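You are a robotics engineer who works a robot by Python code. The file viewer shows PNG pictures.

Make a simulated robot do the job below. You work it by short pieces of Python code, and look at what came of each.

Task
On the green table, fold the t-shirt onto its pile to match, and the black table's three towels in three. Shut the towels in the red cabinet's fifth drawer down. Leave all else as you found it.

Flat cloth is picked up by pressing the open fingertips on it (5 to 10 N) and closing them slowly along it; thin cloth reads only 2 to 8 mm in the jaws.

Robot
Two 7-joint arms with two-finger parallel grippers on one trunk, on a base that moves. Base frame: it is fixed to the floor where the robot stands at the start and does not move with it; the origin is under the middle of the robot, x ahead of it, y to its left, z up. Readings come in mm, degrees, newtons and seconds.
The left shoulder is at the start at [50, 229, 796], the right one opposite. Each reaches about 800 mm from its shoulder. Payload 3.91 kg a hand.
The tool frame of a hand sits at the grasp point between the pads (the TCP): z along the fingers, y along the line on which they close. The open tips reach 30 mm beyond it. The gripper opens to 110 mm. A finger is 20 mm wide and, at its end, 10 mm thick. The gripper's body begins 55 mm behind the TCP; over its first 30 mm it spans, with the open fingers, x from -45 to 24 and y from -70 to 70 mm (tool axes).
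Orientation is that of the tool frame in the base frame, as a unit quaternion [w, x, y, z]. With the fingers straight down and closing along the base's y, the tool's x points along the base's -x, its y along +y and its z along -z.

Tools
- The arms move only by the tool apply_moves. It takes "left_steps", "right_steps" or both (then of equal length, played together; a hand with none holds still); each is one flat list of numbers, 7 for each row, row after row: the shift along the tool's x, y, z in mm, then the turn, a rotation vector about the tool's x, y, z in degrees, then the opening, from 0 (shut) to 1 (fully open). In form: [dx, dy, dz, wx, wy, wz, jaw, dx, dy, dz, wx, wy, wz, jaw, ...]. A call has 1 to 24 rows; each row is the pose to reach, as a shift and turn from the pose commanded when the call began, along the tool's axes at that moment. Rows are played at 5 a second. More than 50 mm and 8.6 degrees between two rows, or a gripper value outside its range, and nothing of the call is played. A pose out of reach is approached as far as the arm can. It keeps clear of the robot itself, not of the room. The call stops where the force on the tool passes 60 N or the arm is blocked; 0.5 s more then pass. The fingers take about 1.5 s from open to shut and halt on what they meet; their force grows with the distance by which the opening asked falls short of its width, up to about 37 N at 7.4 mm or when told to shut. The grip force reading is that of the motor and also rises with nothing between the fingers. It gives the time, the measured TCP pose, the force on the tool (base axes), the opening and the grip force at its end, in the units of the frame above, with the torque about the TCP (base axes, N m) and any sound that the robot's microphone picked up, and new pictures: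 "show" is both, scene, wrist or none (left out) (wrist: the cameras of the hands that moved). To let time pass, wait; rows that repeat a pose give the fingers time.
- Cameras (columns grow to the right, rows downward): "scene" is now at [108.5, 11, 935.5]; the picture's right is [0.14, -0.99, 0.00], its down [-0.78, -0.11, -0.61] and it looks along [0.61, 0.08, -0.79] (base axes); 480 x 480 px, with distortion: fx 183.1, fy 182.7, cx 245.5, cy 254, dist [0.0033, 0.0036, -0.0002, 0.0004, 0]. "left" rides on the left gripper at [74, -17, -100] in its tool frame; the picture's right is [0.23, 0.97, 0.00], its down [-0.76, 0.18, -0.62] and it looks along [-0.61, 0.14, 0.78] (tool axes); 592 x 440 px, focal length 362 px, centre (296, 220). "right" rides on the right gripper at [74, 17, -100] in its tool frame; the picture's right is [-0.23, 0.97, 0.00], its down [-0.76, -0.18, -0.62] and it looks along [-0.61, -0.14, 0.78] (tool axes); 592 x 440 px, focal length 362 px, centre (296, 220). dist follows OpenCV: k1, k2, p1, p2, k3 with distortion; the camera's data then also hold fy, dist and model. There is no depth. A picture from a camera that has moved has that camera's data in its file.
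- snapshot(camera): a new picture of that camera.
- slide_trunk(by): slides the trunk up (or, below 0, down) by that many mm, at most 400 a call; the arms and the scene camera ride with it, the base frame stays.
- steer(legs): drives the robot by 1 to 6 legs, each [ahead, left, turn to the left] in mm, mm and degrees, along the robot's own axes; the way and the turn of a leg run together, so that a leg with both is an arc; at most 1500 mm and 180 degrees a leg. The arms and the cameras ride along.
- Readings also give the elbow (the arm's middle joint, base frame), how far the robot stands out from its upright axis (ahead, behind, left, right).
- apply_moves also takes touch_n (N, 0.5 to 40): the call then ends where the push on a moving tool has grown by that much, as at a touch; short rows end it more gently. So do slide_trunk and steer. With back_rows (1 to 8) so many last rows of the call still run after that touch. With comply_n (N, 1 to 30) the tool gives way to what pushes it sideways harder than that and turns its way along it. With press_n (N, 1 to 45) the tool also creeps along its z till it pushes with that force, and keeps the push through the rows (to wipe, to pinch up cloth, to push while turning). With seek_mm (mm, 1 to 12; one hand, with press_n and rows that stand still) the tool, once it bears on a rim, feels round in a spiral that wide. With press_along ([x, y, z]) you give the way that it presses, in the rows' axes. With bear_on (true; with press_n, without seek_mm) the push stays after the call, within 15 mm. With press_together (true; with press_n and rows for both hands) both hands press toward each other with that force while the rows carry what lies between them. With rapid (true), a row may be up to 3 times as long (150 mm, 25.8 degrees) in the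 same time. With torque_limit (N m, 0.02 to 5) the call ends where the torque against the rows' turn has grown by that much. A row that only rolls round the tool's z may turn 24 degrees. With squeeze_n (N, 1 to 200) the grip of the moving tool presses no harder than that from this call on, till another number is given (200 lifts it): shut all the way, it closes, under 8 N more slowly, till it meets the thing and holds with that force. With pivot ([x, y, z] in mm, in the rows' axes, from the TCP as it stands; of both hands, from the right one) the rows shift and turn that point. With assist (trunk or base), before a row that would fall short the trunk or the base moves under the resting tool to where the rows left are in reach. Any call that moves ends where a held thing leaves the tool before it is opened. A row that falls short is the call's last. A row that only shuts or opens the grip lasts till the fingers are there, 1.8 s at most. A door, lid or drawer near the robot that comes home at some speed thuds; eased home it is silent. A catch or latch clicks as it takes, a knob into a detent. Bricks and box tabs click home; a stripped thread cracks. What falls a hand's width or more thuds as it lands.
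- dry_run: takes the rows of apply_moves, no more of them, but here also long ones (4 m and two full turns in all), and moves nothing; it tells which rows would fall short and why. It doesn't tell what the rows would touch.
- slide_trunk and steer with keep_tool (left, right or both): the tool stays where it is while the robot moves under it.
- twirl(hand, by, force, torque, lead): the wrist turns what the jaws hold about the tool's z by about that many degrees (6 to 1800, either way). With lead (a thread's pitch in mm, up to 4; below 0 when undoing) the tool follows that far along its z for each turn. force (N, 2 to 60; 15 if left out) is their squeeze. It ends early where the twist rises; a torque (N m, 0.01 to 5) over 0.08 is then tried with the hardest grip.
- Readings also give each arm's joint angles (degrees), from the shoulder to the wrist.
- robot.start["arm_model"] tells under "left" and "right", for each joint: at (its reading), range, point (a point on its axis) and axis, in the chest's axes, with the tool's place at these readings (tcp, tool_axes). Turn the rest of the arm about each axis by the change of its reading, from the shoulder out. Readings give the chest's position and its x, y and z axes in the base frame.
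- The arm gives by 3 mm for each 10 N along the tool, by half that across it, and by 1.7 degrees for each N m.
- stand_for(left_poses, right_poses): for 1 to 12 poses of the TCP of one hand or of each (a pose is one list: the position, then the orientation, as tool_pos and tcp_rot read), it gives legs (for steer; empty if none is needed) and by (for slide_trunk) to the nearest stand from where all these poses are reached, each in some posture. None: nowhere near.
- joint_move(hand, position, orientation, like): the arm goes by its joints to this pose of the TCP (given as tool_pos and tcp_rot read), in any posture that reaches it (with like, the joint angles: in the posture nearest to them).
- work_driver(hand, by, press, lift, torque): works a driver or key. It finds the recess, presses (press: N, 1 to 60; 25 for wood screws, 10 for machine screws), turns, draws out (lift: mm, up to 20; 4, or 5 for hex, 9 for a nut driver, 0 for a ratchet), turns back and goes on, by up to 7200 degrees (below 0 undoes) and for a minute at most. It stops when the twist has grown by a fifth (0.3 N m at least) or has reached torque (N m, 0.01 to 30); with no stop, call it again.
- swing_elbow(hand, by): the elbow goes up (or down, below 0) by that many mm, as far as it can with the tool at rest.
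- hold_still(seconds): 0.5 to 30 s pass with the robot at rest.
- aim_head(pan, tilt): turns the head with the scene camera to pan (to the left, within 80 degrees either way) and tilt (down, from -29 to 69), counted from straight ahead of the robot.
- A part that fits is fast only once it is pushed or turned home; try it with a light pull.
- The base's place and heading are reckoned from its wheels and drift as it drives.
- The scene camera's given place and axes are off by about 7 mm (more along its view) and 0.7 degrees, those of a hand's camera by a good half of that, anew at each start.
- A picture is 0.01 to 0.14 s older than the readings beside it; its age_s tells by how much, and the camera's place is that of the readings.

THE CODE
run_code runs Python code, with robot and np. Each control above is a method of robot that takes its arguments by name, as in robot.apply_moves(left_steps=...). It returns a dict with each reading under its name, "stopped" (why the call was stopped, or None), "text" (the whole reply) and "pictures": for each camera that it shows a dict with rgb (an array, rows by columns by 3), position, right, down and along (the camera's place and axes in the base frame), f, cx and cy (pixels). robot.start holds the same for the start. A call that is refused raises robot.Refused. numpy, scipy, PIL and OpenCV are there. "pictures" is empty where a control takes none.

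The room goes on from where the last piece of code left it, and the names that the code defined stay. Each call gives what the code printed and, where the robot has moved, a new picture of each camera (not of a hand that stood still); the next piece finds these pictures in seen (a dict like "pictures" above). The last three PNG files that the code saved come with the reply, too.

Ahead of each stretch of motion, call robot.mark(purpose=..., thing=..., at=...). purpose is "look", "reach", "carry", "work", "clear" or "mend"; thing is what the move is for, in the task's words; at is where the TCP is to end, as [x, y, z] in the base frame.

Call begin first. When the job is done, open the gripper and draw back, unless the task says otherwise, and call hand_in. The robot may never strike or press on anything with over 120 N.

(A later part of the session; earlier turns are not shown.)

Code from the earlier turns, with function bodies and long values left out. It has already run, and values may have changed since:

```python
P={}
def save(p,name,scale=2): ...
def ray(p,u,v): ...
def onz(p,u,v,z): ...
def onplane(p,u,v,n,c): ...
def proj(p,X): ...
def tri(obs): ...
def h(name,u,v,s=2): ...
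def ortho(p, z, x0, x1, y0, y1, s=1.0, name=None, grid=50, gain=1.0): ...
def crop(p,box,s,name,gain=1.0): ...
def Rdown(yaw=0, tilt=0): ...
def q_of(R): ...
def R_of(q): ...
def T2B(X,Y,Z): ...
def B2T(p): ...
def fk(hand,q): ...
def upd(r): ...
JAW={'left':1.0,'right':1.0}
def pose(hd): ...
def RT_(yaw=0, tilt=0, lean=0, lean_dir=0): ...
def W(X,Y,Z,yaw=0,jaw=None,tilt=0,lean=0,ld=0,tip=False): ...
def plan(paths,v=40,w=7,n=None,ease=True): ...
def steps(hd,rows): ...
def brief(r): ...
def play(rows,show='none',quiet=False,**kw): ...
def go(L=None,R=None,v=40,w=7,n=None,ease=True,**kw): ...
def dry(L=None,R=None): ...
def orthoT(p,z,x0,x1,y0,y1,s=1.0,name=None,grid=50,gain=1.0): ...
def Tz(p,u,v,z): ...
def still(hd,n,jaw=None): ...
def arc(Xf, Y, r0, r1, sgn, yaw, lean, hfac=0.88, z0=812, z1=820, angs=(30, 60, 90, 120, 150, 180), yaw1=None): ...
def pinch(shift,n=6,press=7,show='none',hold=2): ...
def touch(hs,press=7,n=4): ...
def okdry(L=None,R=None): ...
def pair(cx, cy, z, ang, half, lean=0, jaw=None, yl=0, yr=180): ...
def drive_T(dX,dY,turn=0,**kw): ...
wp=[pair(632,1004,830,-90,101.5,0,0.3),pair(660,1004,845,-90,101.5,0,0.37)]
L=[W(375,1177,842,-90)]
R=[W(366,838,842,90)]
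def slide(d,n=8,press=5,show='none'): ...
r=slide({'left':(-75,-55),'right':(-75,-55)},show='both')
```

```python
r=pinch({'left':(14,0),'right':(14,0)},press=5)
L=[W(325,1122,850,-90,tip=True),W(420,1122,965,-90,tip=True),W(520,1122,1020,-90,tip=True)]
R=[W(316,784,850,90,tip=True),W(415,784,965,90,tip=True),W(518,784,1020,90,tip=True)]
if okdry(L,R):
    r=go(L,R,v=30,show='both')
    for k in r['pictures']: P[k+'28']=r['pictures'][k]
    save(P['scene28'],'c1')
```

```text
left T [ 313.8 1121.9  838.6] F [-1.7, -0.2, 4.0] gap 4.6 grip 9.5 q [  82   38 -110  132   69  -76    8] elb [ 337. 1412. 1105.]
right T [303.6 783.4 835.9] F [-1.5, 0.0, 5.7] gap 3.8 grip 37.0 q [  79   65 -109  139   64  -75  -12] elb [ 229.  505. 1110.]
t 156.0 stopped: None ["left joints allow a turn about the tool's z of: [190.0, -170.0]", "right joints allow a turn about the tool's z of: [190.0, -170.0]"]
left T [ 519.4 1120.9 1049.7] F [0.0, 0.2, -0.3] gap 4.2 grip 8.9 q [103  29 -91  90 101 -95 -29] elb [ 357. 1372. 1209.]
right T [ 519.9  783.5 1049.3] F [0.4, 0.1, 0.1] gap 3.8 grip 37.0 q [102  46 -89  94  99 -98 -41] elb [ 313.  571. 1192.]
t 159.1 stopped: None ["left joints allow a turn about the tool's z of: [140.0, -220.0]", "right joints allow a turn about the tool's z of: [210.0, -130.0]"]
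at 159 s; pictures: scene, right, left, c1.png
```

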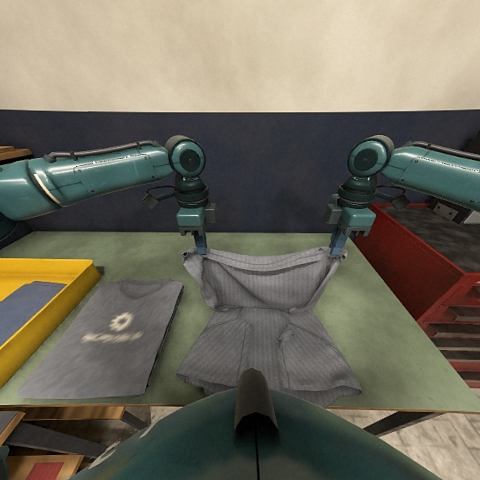

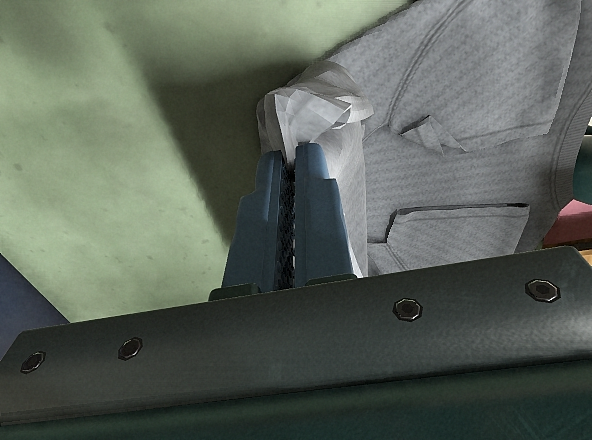

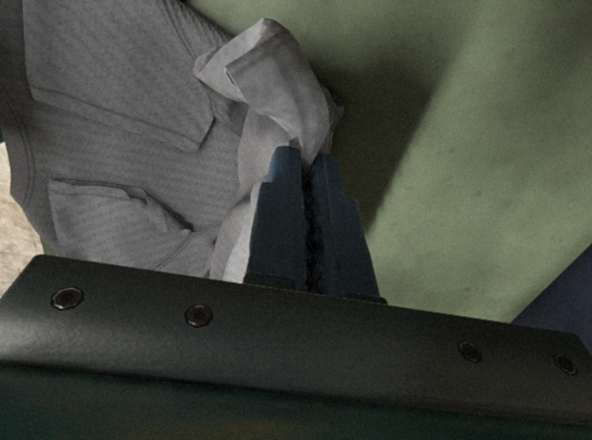

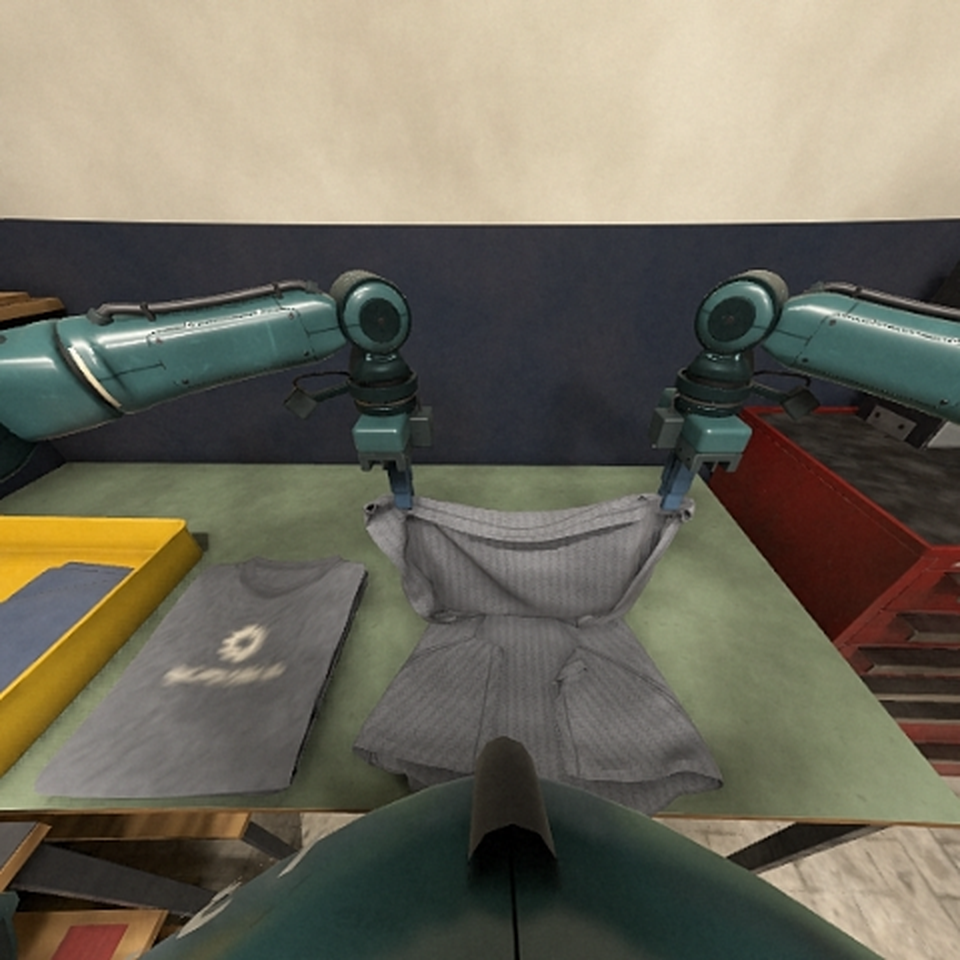

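```python
r=drive_T(76,-50)
L=[W(700,1110,990,-90,lean=12,tip=True),W(800,1120,905,-90,lean=30,tip=True),W(850,1122,828,-90,lean=42,tip=True)]
R=[W(700,772,990,90,lean=12,tip=True),W(800,782,905,90,lean=30,tip=True),W(855,784,828,90,lean=42,tip=True)]
if okdry(L,R):
    r=go(L,R,v=28,show='both')
    for k in r['pictures']: P[k+'29']=r['pictures'][k]
    orthoT(P['scene29'],812,250,950,650,1300,1.4,'o1',50,1.3)
```

```text
left T [ 593.6 1070.8 1049.1] F [-0.3, 0.2, -0.3] gap 4.2 grip 8.8 q [103  30 -91  90 101 -95 -29] elb [ 430. 1323. 1209.]
right T [ 593.8  733.6 1048.5] F [0.4, 0.1, -0.1] gap 3.8 grip 36.8 q [102  46 -89  94  99 -98 -40] elb [ 386.  522. 1192.]
t 161.5 stopped: None []
base T [ 106.6  953.5 1145.5] heading T 0.3999999999999999 [540.0, 300.0, 420.0, 500.0]
left T [ 829.6 1121.9  850.4] F [-0.1, 1.2, -1.6] gap 4.2 grip 8.3 q [  79   18 -102   50   57  -40  -36] elb [ 454. 1263. 1085.]
right T [835.3 784.2 851.3] F [-0.2, 0.2, 0.1] gap 3.8 grip 36.7 q [ 77  18 -97  49  55 -41 -40] elb [ 452.  650. 1077.]
t 165.6 stopped: None ["left joints allow a turn about the tool's z of: [140.0, -270.0]", "right joints allow a turn about the tool's z of: [270.0, -140.0]"]
at 166 s; pictures: scene, right, left, o1.png
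```

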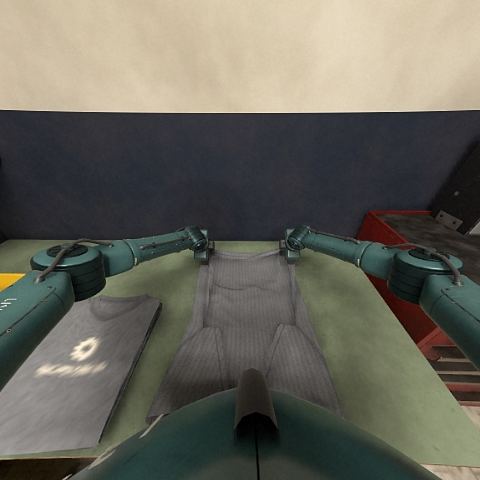

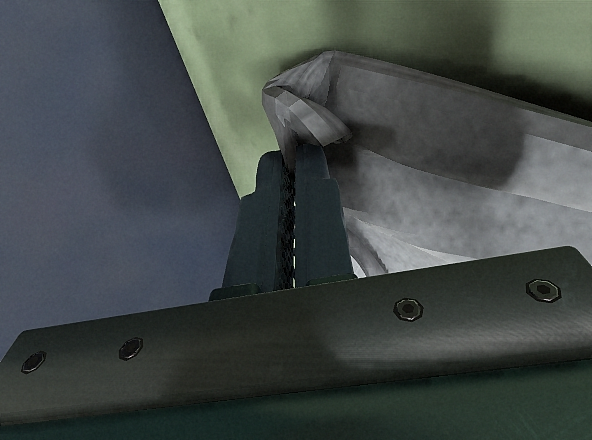

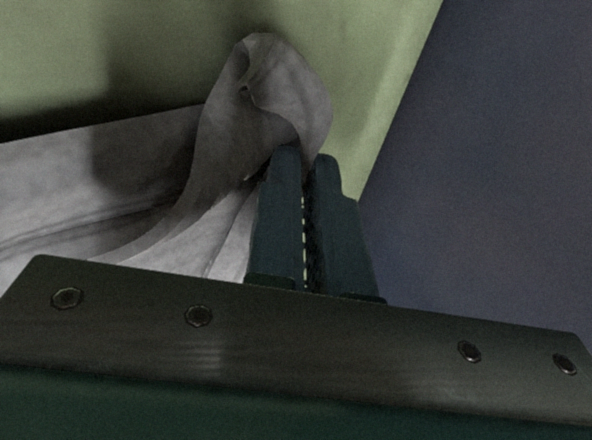

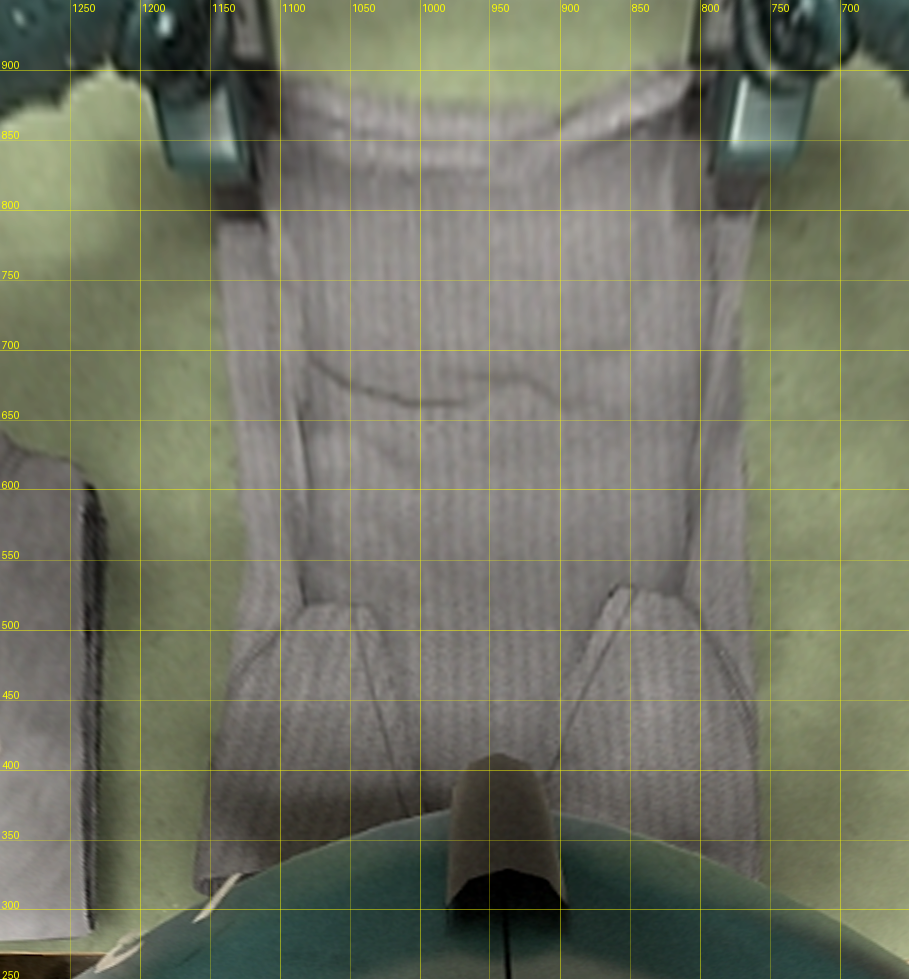

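```python
L=[W(852,1122,826,-90,0.18,lean=40,tip=True),W(885,1122,820,-90,0.2,lean=40,tip=True),W(912,1122,822,-90,0.2,lean=42,tip=True),W(895,1115,880,-90,0.3,lean=40,tip=True)]
R=[W(856,784,826,90,0.18,lean=40,tip=True),W(888,784,820,90,0.2,lean=40,tip=True),W(912,784,822,90,0.2,lean=42,tip=True),W(895,790,880,90,0.3,lean=40,tip=True)]
if okdry(L,R):
    r=go(L,R,v=20,show='both')
    for k in r['pictures']: P[k+'30']=r['pictures'][k]
    orthoT(P['scene30'],812,250,950,650,1300,1.4,'o1',50,1.3)
    orthoT(P['left30'],806,650,980,900,1250,2.2,'o2',50,1.4)
    orthoT(P['right30'],806,650,980,680,1030,2.2,'o3',50,1.2)
```

```text
left hand would fall short: row 3, 4 (row 3: the arm is stretched; short by 24.0 mm and 2.0 degrees; another posture of the arm reaches the last pose; with assist the robot looks for a place from which the rows are in reach)
right hand would fall short: row 3, 4 (row 3: the arm is stretched; short by 22.0 mm and 2.0 degrees; another posture of the arm reaches the last pose; with assist the robot looks for a place from which the rows are in reach)
at 166 s; pictures: scene
```

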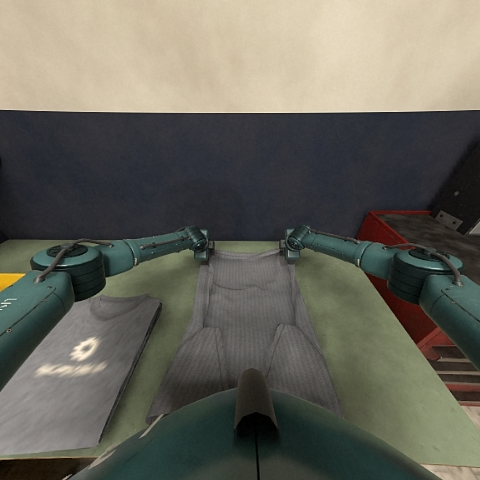

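```python
L=[W(852,1122,826,-90,0.18,lean=42,tip=True),W(878,1122,822,-90,0.2,lean=45,tip=True),W(895,1122,824,-90,0.2,lean=48,tip=True),W(870,1115,885,-90,0.3,lean=42,tip=True)]
R=[W(856,784,826,90,0.18,lean=42,tip=True),W(880,784,822,90,0.2,lean=45,tip=True),W(896,784,824,90,0.2,lean=48,tip=True),W(870,790,885,90,0.3,lean=42,tip=True)]
if okdry(L,R):
    r=go(L,R,v=20,show='both')
    for k in r['pictures']: P[k+'30']=r['pictures'][k]
    orthoT(P['scene30'],812,250,950,650,1300,1.4,'o1',50,1.3)
    orthoT(P['left30'],806,650,980,900,1250,2.2,'o2',50,1.4)
    orthoT(P['right30'],806,650,980,680,1030,2.2,'o3',50,1.2)
```

```text
left T [ 850.3 1115.3  907.1] F [-0.1, 0.9, -2.0] gap 32.3 grip 0.0 q [  84   15 -100   46   64  -44  -44] elb [ 461. 1248. 1110.]
right T [850.7 789.8 907.7] F [0.4, -0.1, -0.2] gap 32.7 grip 0.0 q [ 83  17 -96  47  62 -45 -45] elb [ 460.  656. 1105.]
t 167.9 stopped: None ["left joints allow a turn about the tool's z of: [130.0, -230.0]", "right joints allow a turn about the tool's z of: [270.0, -130.0]"]
at 168 s; pictures: scene, right, left, o1.png, o2.png, o3.png
```

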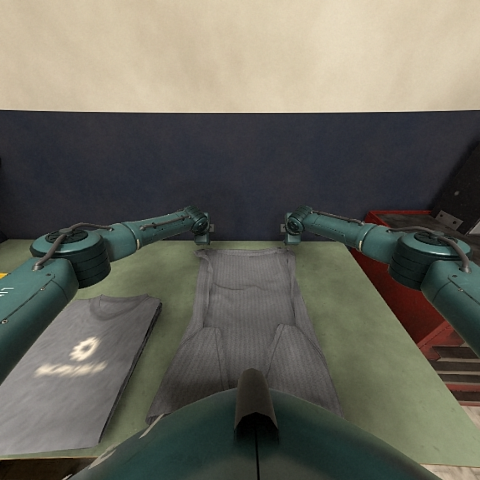

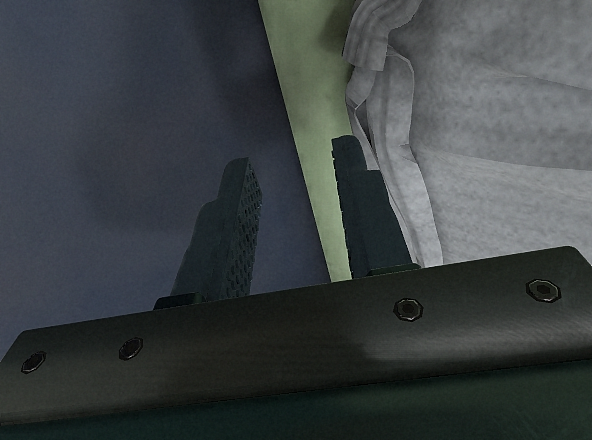

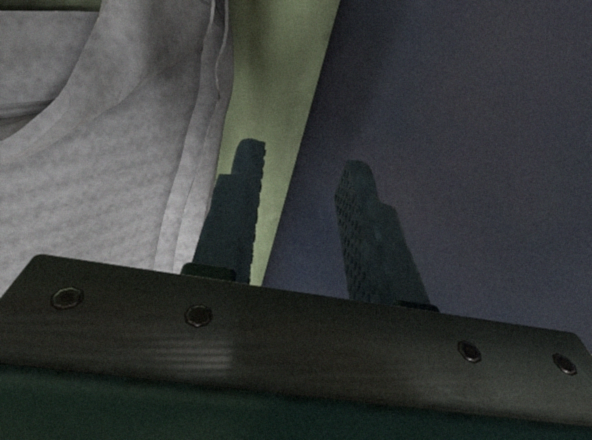

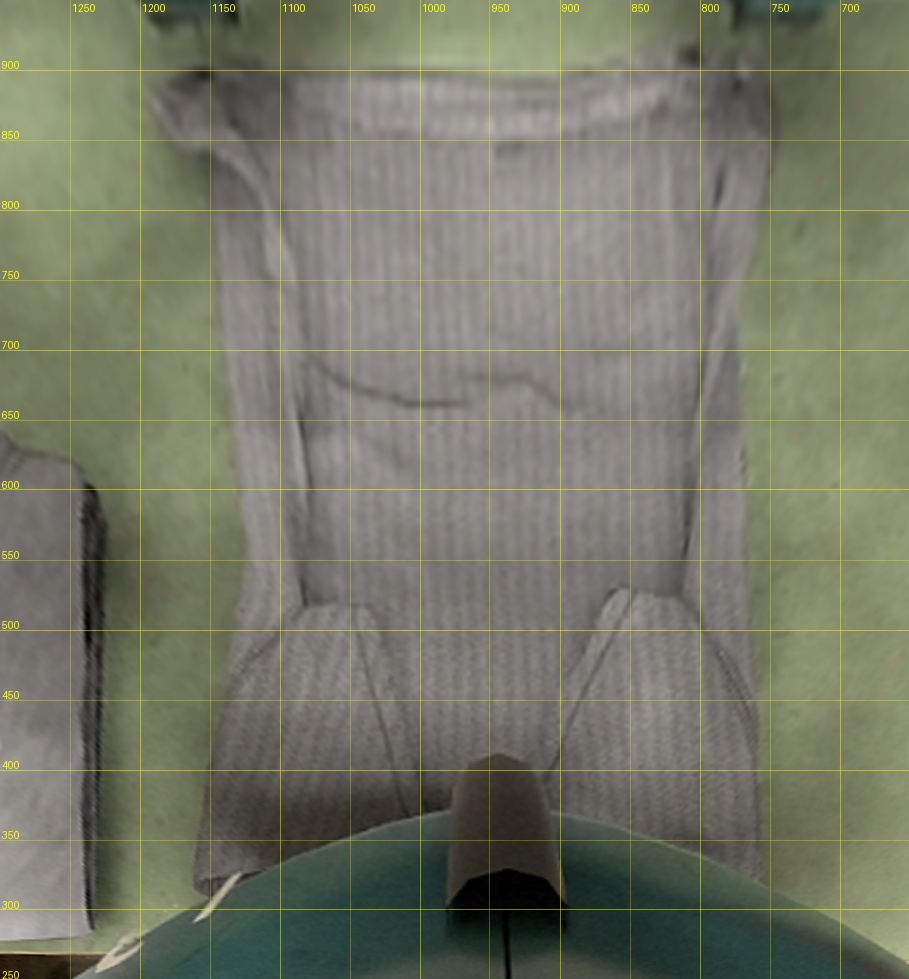

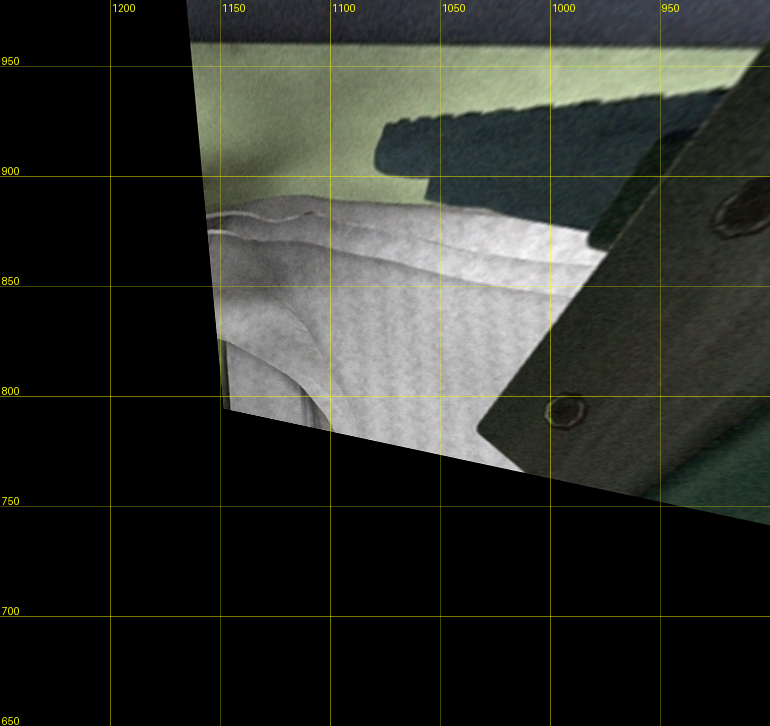

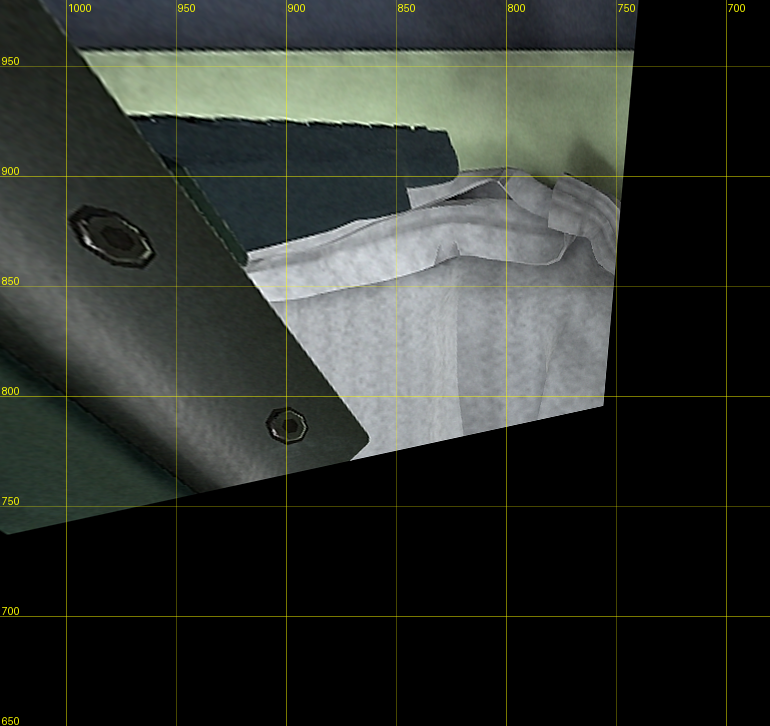

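```python
robot.mark(purpose='mend',thing='refold the left side of the t-shirt',at=list(T2B(845,1165,826)))
def WT(X,Y,Z,yaw,jaw=None,lean=0,ld=0): return W(X,Y,Z,yaw,jaw,lean=lean,ld=ld,tip=True)
L=[WT(860,1140,925,-135,lean=40),WT(855,1165,925,-179,0.33,lean=38)]
R=[WT(620,900,950,135,lean=20),WT(375,1035,950,179,0.33)]
if okdry(L,R):
    r=go(L,R)
    r=upd(robot.slide_trunk(by=-55)); brief(r)
    for k in('scene','left','right'): P[k+'31']=robot.snapshot(camera=k)['pictures'][k]
    orthoT(P['left31'],806,650,980,980,1280,2.4,'o2',50,1.4)
    orthoT(P['right31'],806,180,480,850,1230,2.4,'o3',50,1.2)
```

```text
left T [ 836.9 1164.9  949.3] F [0.1, 1.3, -1.5] gap 35.3 grip 0.1 q [  92   23 -106   53   77  -47 -139] elb [ 452. 1290. 1151.]
right T [ 375.1 1035.2  980.5] F [0.3, 0.2, 0.0] gap 35.3 grip 0.1 q [ 98   0 -91 112  97 -86 -68] elb [ 467.  750. 1188.]
t 171.6 stopped: None ["left joints allow a turn about the tool's z of: [30.0, -320.0]", "right joints allow a turn about the tool's z of: [270.0, -100.0]"]
left T [ 836.8 1164.4  894.7] F [0.2, 1.1, -1.5] gap 35.3 grip 0.0 q [  92   23 -105   53   77  -48 -139] elb [ 452. 1290. 1097.]
right T [ 374.9 1035.4  925.8] F [0.0, 0.4, 0.2] gap 35.3 grip 0.0 q [ 98   0 -92 112  97 -86 -68] elb [ 467.  750. 1136.]
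t 172.8 stopped: None []
at 173 s; pictures: scene, right, left, o2.png, o3.png
```

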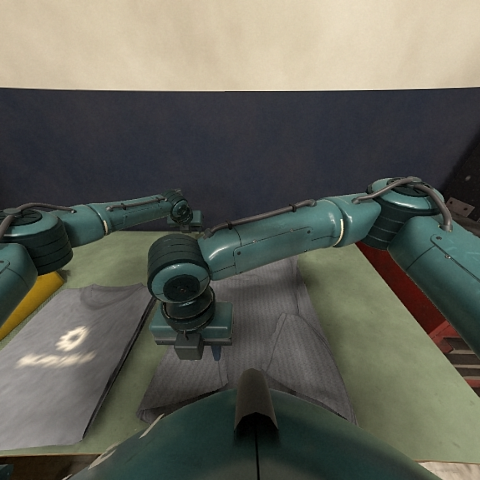

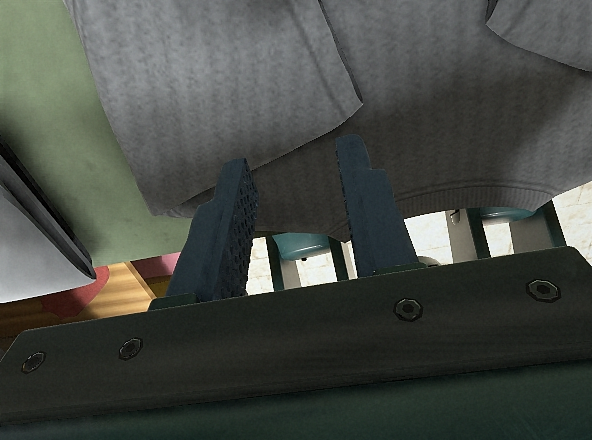

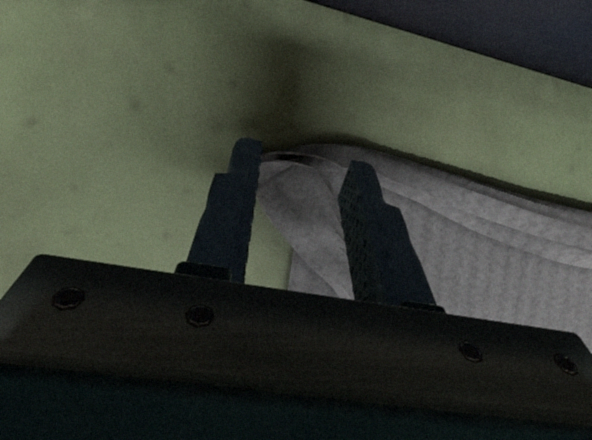

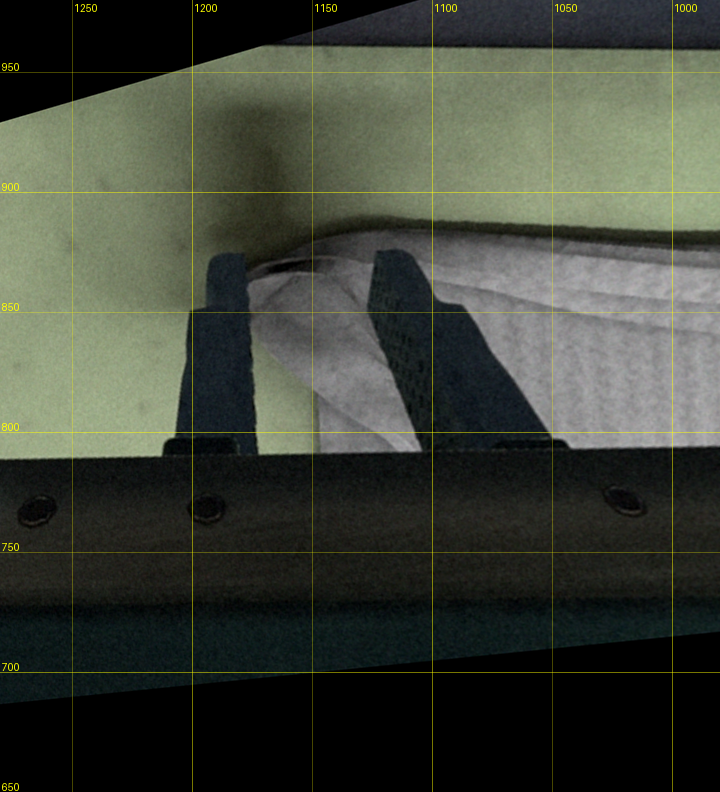

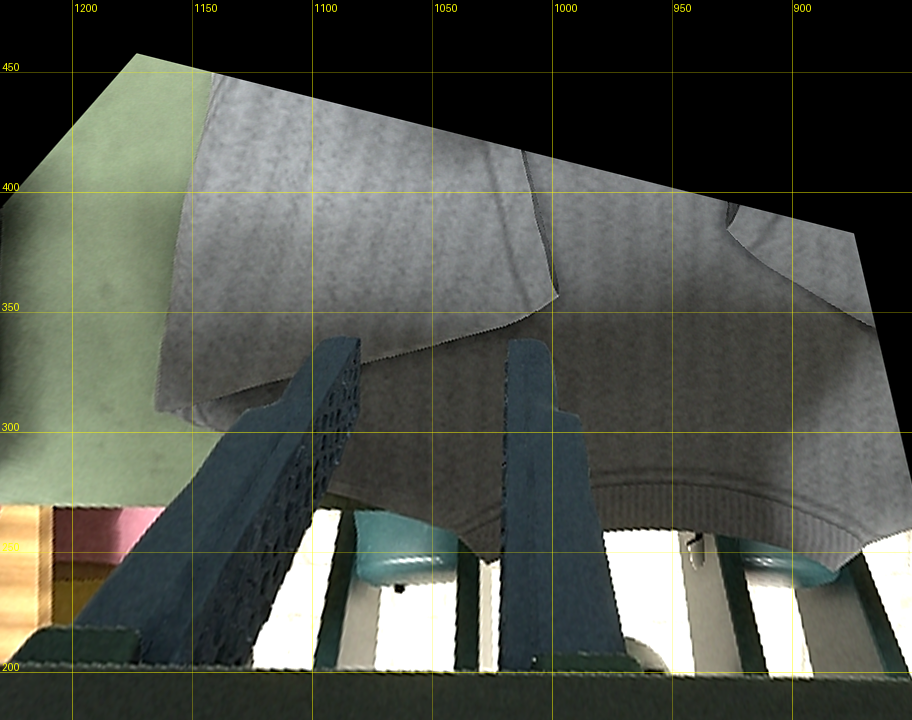

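```python
L=[WT(850,1161,816,-180,0.33,lean=38)];R=[WT(380,1024,808,180,0.33)]
if okdry(L,R):
    r=go(L,R,v=25)
    r=touch(['left','right'],press=5)
    r=pinch({'left':(0,-10),'right':(0,10)},press=5,n=5)
```

```text
left T [ 831.9 1162.3  838.9] F [0.3, 1.1, -1.5] gap 35.3 grip 0.1 q [  86   22 -106   52   72  -43 -137] elb [ 452. 1285. 1068.]
right T [ 379.8 1023.8  837.5] F [0.4, -0.2, 0.2] gap 35.3 grip 0.1 q [  90    1 -102  112   85  -79  -68] elb [ 471.  743. 1087.]
t 174.4 stopped: None ["left joints allow a turn about the tool's z of: [30.0, -350.0]", "right joints allow a turn about the tool's z of: [240.0, -100.0]"]
left T [ 836.8 1161.8  832.4] F [-0.2, 1.0, -1.0] gap 35.3 grip 0.1 q [  85   20 -106   48   73  -42 -139] elb [ 454. 1277. 1062.]
right T [ 379.5 1024.2  832.6] F [0.0, -0.2, 4.0] gap 35.3 grip 0.0 q [  89    1 -103  112   84  -78  -68] elb [ 470.  743. 1085.]
t 175.7 stopped: None ["left joints allow a turn about the tool's z of: [30.0, -350.0]", "right joints allow a turn about the tool's z of: [240.0, -100.0]"]
left T [ 841.6 1152.3  829.8] F [-0.8, 2.5, 5.0] gap 2.7 grip 7.7 q [  84   18 -105   45   73  -42 -140] elb [ 458. 1264. 1058.]
right T [ 380.4 1033.6  833.4] F [0.6, -1.6, 3.4] gap 6.5 grip 16.6 q [  89   -1 -102  110   85  -79  -68] elb [ 470.  753. 1083.]
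t 177.4 stopped: None ["left joints allow a turn about the tool's z of: [30.0, -330.0]", "right joints allow a turn about the tool's z of: [240.0, -100.0]"]
at 178 s; pictures: scene, right, left
```

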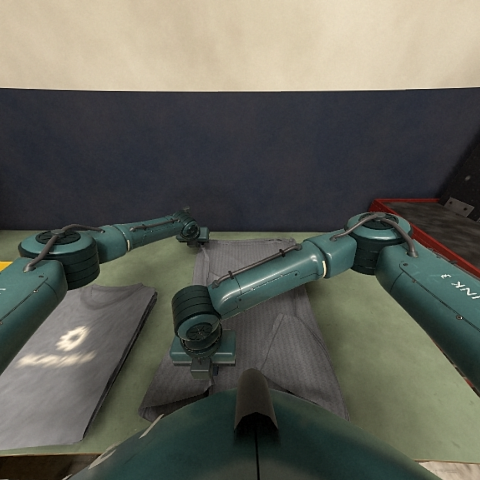

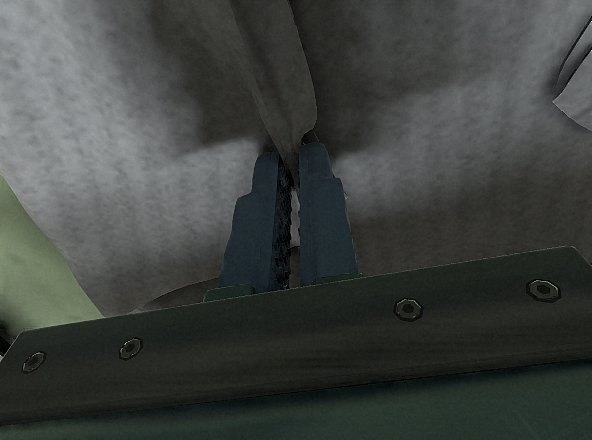

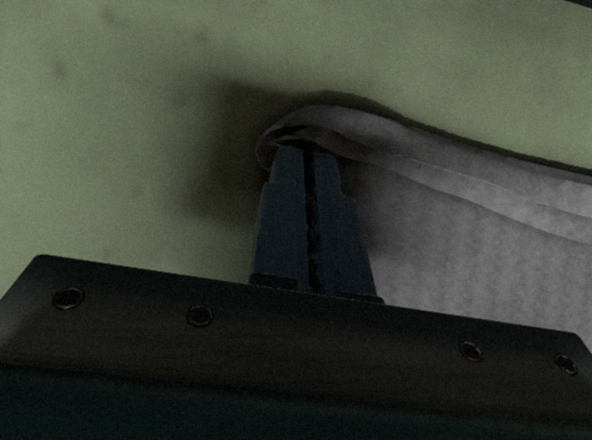

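```python
L=[WT(856,1140,845,-180,lean=40)];R=[WT(380,1022,850,180)]
r=go(L,R,v=20,show='both')
for k in r['pictures']: P[k+'32']=r['pictures'][k]
crop(P['scene32'],(120,200,370,440),4,'c1',1.3)
```

```text
left T [ 836.8 1139.2  865.1] F [0.3, 1.5, -1.4] gap 2.3 grip 6.3 q [  88   20 -105   52   70  -45 -134] elb [ 456. 1276. 1078.]
right T [ 380.  1022.5  878.2] F [0.3, -4.1, -0.6] gap 4.9 grip 37.5 q [ 93   2 -97 114  90 -82 -69] elb [ 470.  738. 1107.]
t 178.9 stopped: None ["left joints allow a turn about the tool's z of: [40.0, -350.0]", "right joints allow a turn about the tool's z of: [240.0, -100.0]"]
at 179 s; pictures: scene, right, left, c1.png
```

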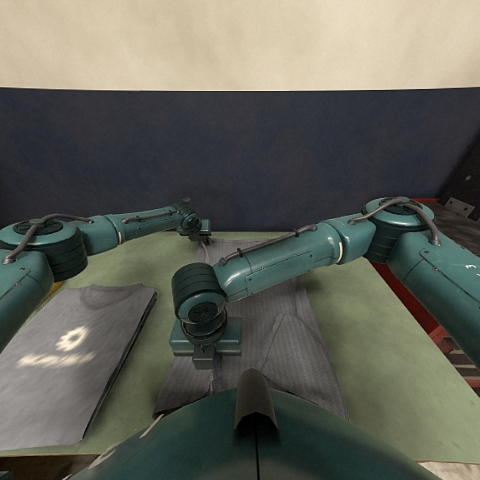

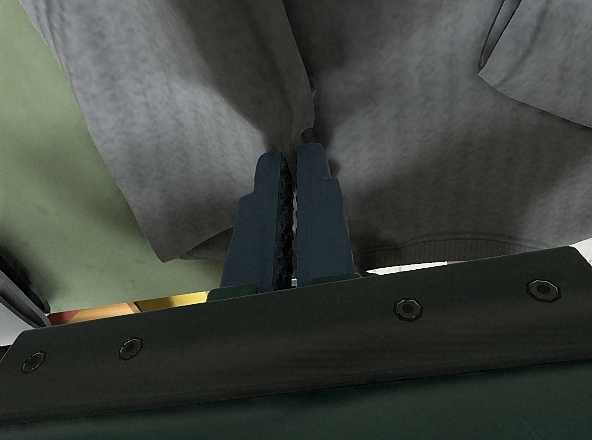

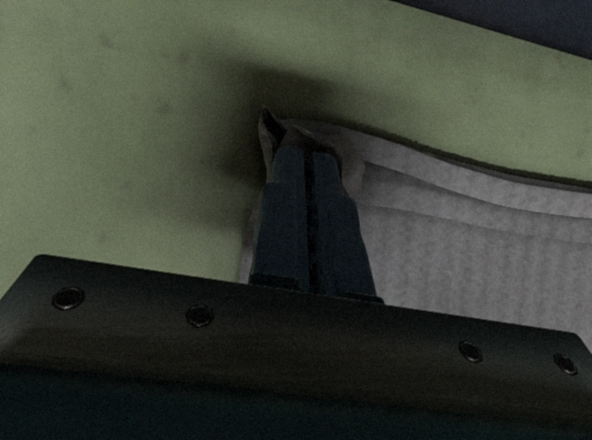

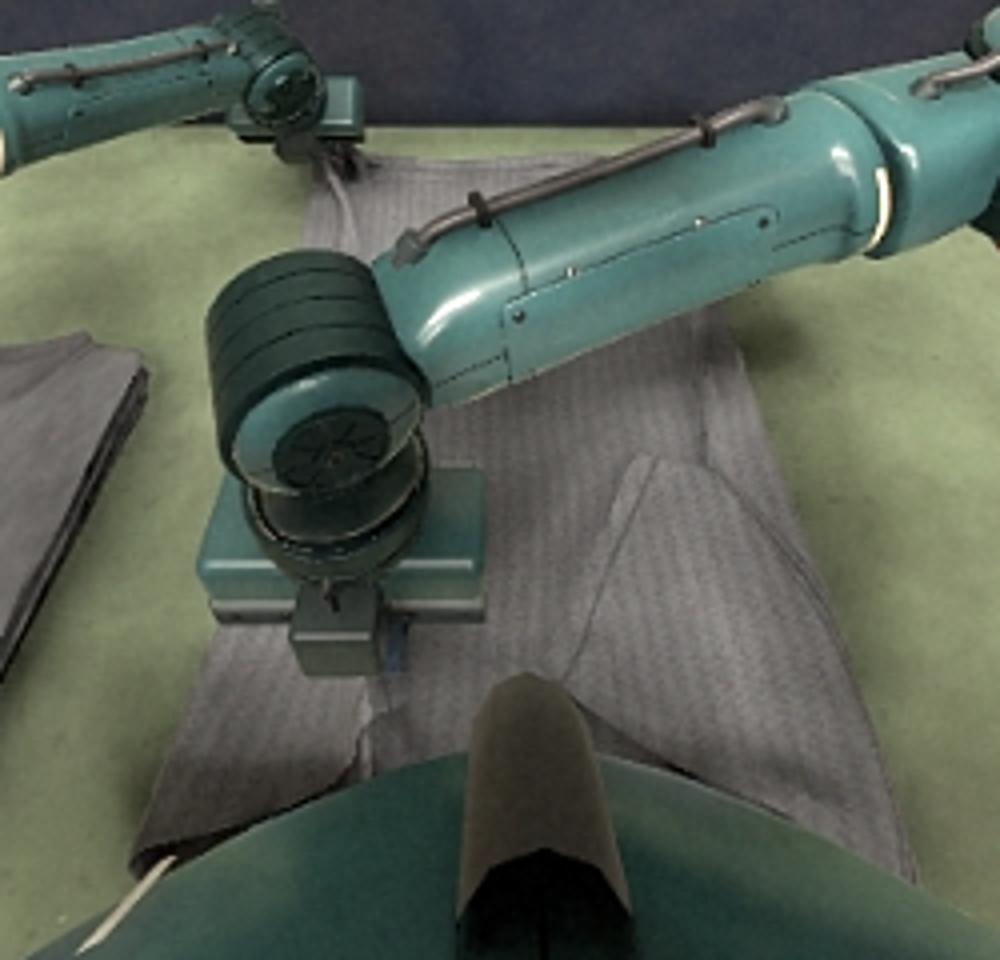

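```python
def spread(shift,j1,n=5,press=4,show='none'):
    rows={}
    for hd,s in shift.items():
        p,R=pose(hd); d=T2B(s[0],s[1],0)
        rows[hd]=[(p+d*(i/n),R,0.05+(j1-0.05)*i/n) for i in range(1,n+1)]+[(p+d,R,j1)]
    return play(rows,press_n=press,show=show)
r=go(R=[WT(380,1034,804,180)],v=20)
r=spread({'right':(0,-10)},0.36,show='wrist'); P['right33']=r['pictures']['right']
r=go(R=[WT(380,1030,822,180,0.33),WT(378,1050,818,180,0.33),WT(378,1052,806,180)],v=15)
r=touch(['right'],press=3)
```

```text
left T [ 836.6 1139.   865.1] F [0.1, 1.3, -1.6] gap 2.3 grip 6.8 q [  88   20 -105   52   70  -45 -134] elb [ 456. 1276. 1078.]
right T [ 379.6 1033.6  836.2] F [0.0, -1.6, 5.5] gap 4.6 grip 37.2 q [  89   -1 -102  110   85  -80  -69] elb [ 469.  752. 1083.]
t 180.8 stopped: None ["right joints allow a turn about the tool's z of: [240.0, -100.0]"]
left T [ 836.7 1139.4  864.9] F [-0.1, 1.3, -1.6] gap 2.3 grip 6.2 q [  88   20 -105   52   70  -45 -134] elb [ 456. 1276. 1078.]
right T [ 379.4 1024.2  834.4] F [0.3, 0.7, 2.6] gap 39.9 grip 0.2 q [  89    1 -102  112   84  -79  -68] elb [ 470.  743. 1082.]
t 182.4 stopped: None ["right joints allow a turn about the tool's z of: [240.0, -100.0]"]
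left T [ 836.7 1139.2  864.8] F [0.1, 1.4, -1.5] gap 2.3 grip 6.6 q [  88   20 -105   52   70  -45 -134] elb [ 456. 1276. 1078.]
right T [ 378.6 1052.   835.4] F [0.2, -0.1, 0.8] gap 36.5 grip 0.3 q [  88   -4 -101  106   85  -80  -69] elb [ 467.  771. 1079.]
t 184.3 stopped: None ["right joints allow a turn about the tool's z of: [240.0, -100.0]"]
left T [ 836.7 1139.3  864.8] F [0.3, 1.4, -1.5] gap 2.3 grip 6.6 q [  88   20 -105   52   70  -45 -134] elb [ 456. 1276. 1078.]
right T [ 378.7 1052.4  833.7] F [0.1, -0.3, 2.1] gap 36.5 grip 0.6 q [  88   -4 -101  106   85  -80  -69] elb [ 467.  772. 1078.]
t 185.2 stopped: None ["right joints allow a turn about the tool's z of: [240.0, -100.0]"]
at 185 s; pictures: scene, right
```

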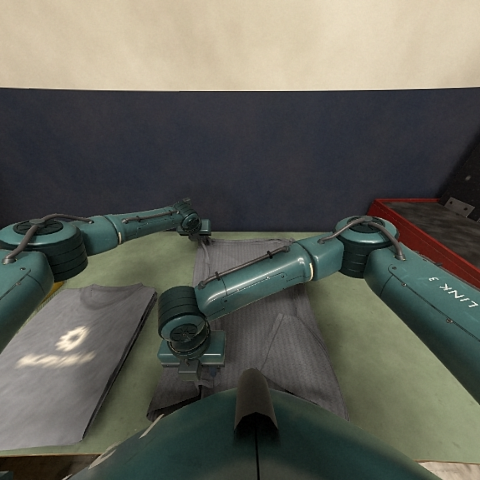

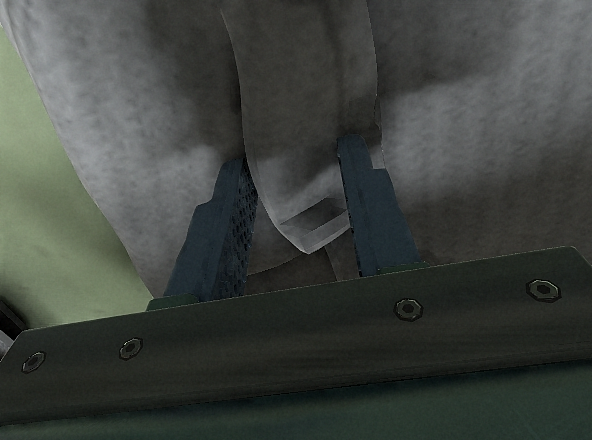

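```python
r=go(R=[WT(378,1055,808,180,0.2),WT(378,1058,808,180,0.11)],n=3,ease=False,quiet=True)
r=play({'right':still('right',2,0.0)})
r=go(R=[WT(378,1040,850,180)],v=20,show='both')
for k in r['pictures']: P[k+'34']=r['pictures'][k]
crop(P['scene34'],(120,200,370,440),4,'c1',1.3)
```

```text
left T [ 836.7 1139.3  864.8] F [0.1, 1.6, -1.4] gap 2.3 grip 6.5 q [  88   20 -105   52   70  -45 -134] elb [ 456. 1276. 1078.]
right T [ 377.6 1057.3  837.4] F [0.2, -0.3, 0.7] gap 4.2 grip 37.0 q [  88   -5 -101  106   85  -80  -69] elb [ 467.  775. 1079.]
t 187.7 stopped: None ["right joints allow a turn about the tool's z of: [240.0, -100.0]"]
left T [ 836.7 1139.3  864.7] F [0.3, 1.3, -1.5] gap 2.3 grip 6.5 q [  88   20 -105   52   70  -45 -134] elb [ 456. 1276. 1078.]
right T [ 377.8 1039.7  879.6] F [0.4, 0.2, -0.1] gap 4.2 grip 37.2 q [ 92  -1 -96 111  90 -84 -69] elb [ 470.  754. 1101.]
t 189.0 stopped: None ["right joints allow a turn about the tool's z of: [240.0, -100.0]"]
at 189 s; pictures: scene, right, c1.png
```

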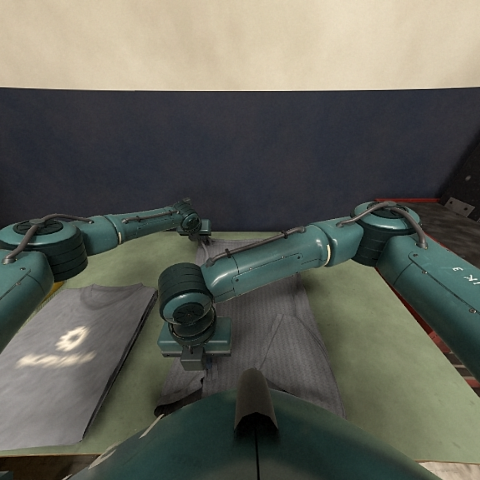

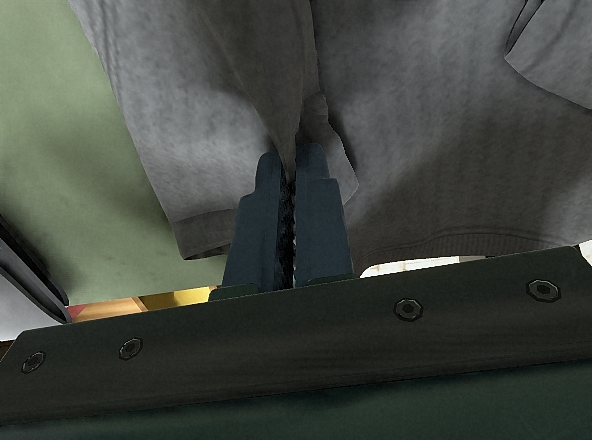

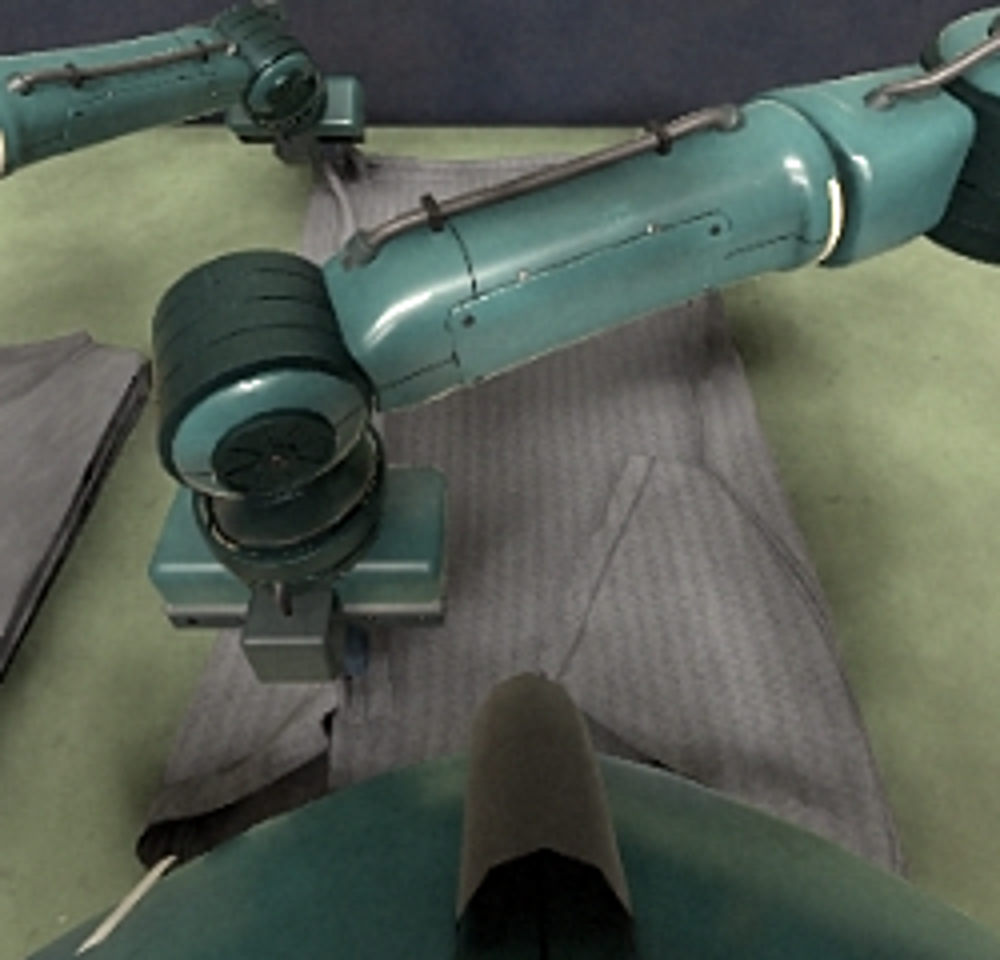

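```python
L=[WT(852,1090,872,-180,lean=43),WT(850,1045,858,-180,lean=45),WT(850,1020,826,-180,lean=46)]
R=[WT(378,990,875,180),WT(378,935,865,180),WT(378,900,830,180)]
if okdry(L,R):
    r=go(L,R,v=22,show='both')
    for k in r['pictures']: P[k+'35']=r['pictures'][k]
    orthoT(P['scene35'],812,250,950,650,1300,1.4,'o1',50,1.3)
    orthoT(P['right35'],806,180,480,750,1200,2.2,'o3',50,1.2)
```

```text
left T [ 828.4 1020.1  845.9] F [-0.1, 1.6, -1.6] gap 2.3 grip 6.8 q [  87    6 -109   51   56  -45 -113] elb [ 469. 1203. 1061.]
right T [377.8 900.3 861. ] F [0.7, 0.4, 0.3] gap 4.2 grip 37.3 q [  92   26 -100  133   86  -82  -72] elb [ 447.  612. 1094.]
t 191.2 stopped: None ["left joints allow a turn about the tool's z of: [60.0, -340.0]", "right joints allow a turn about the tool's z of: [250.0, -100.0]"]
at 192 s; pictures: scene, right, left, o1.png, o3.png
```

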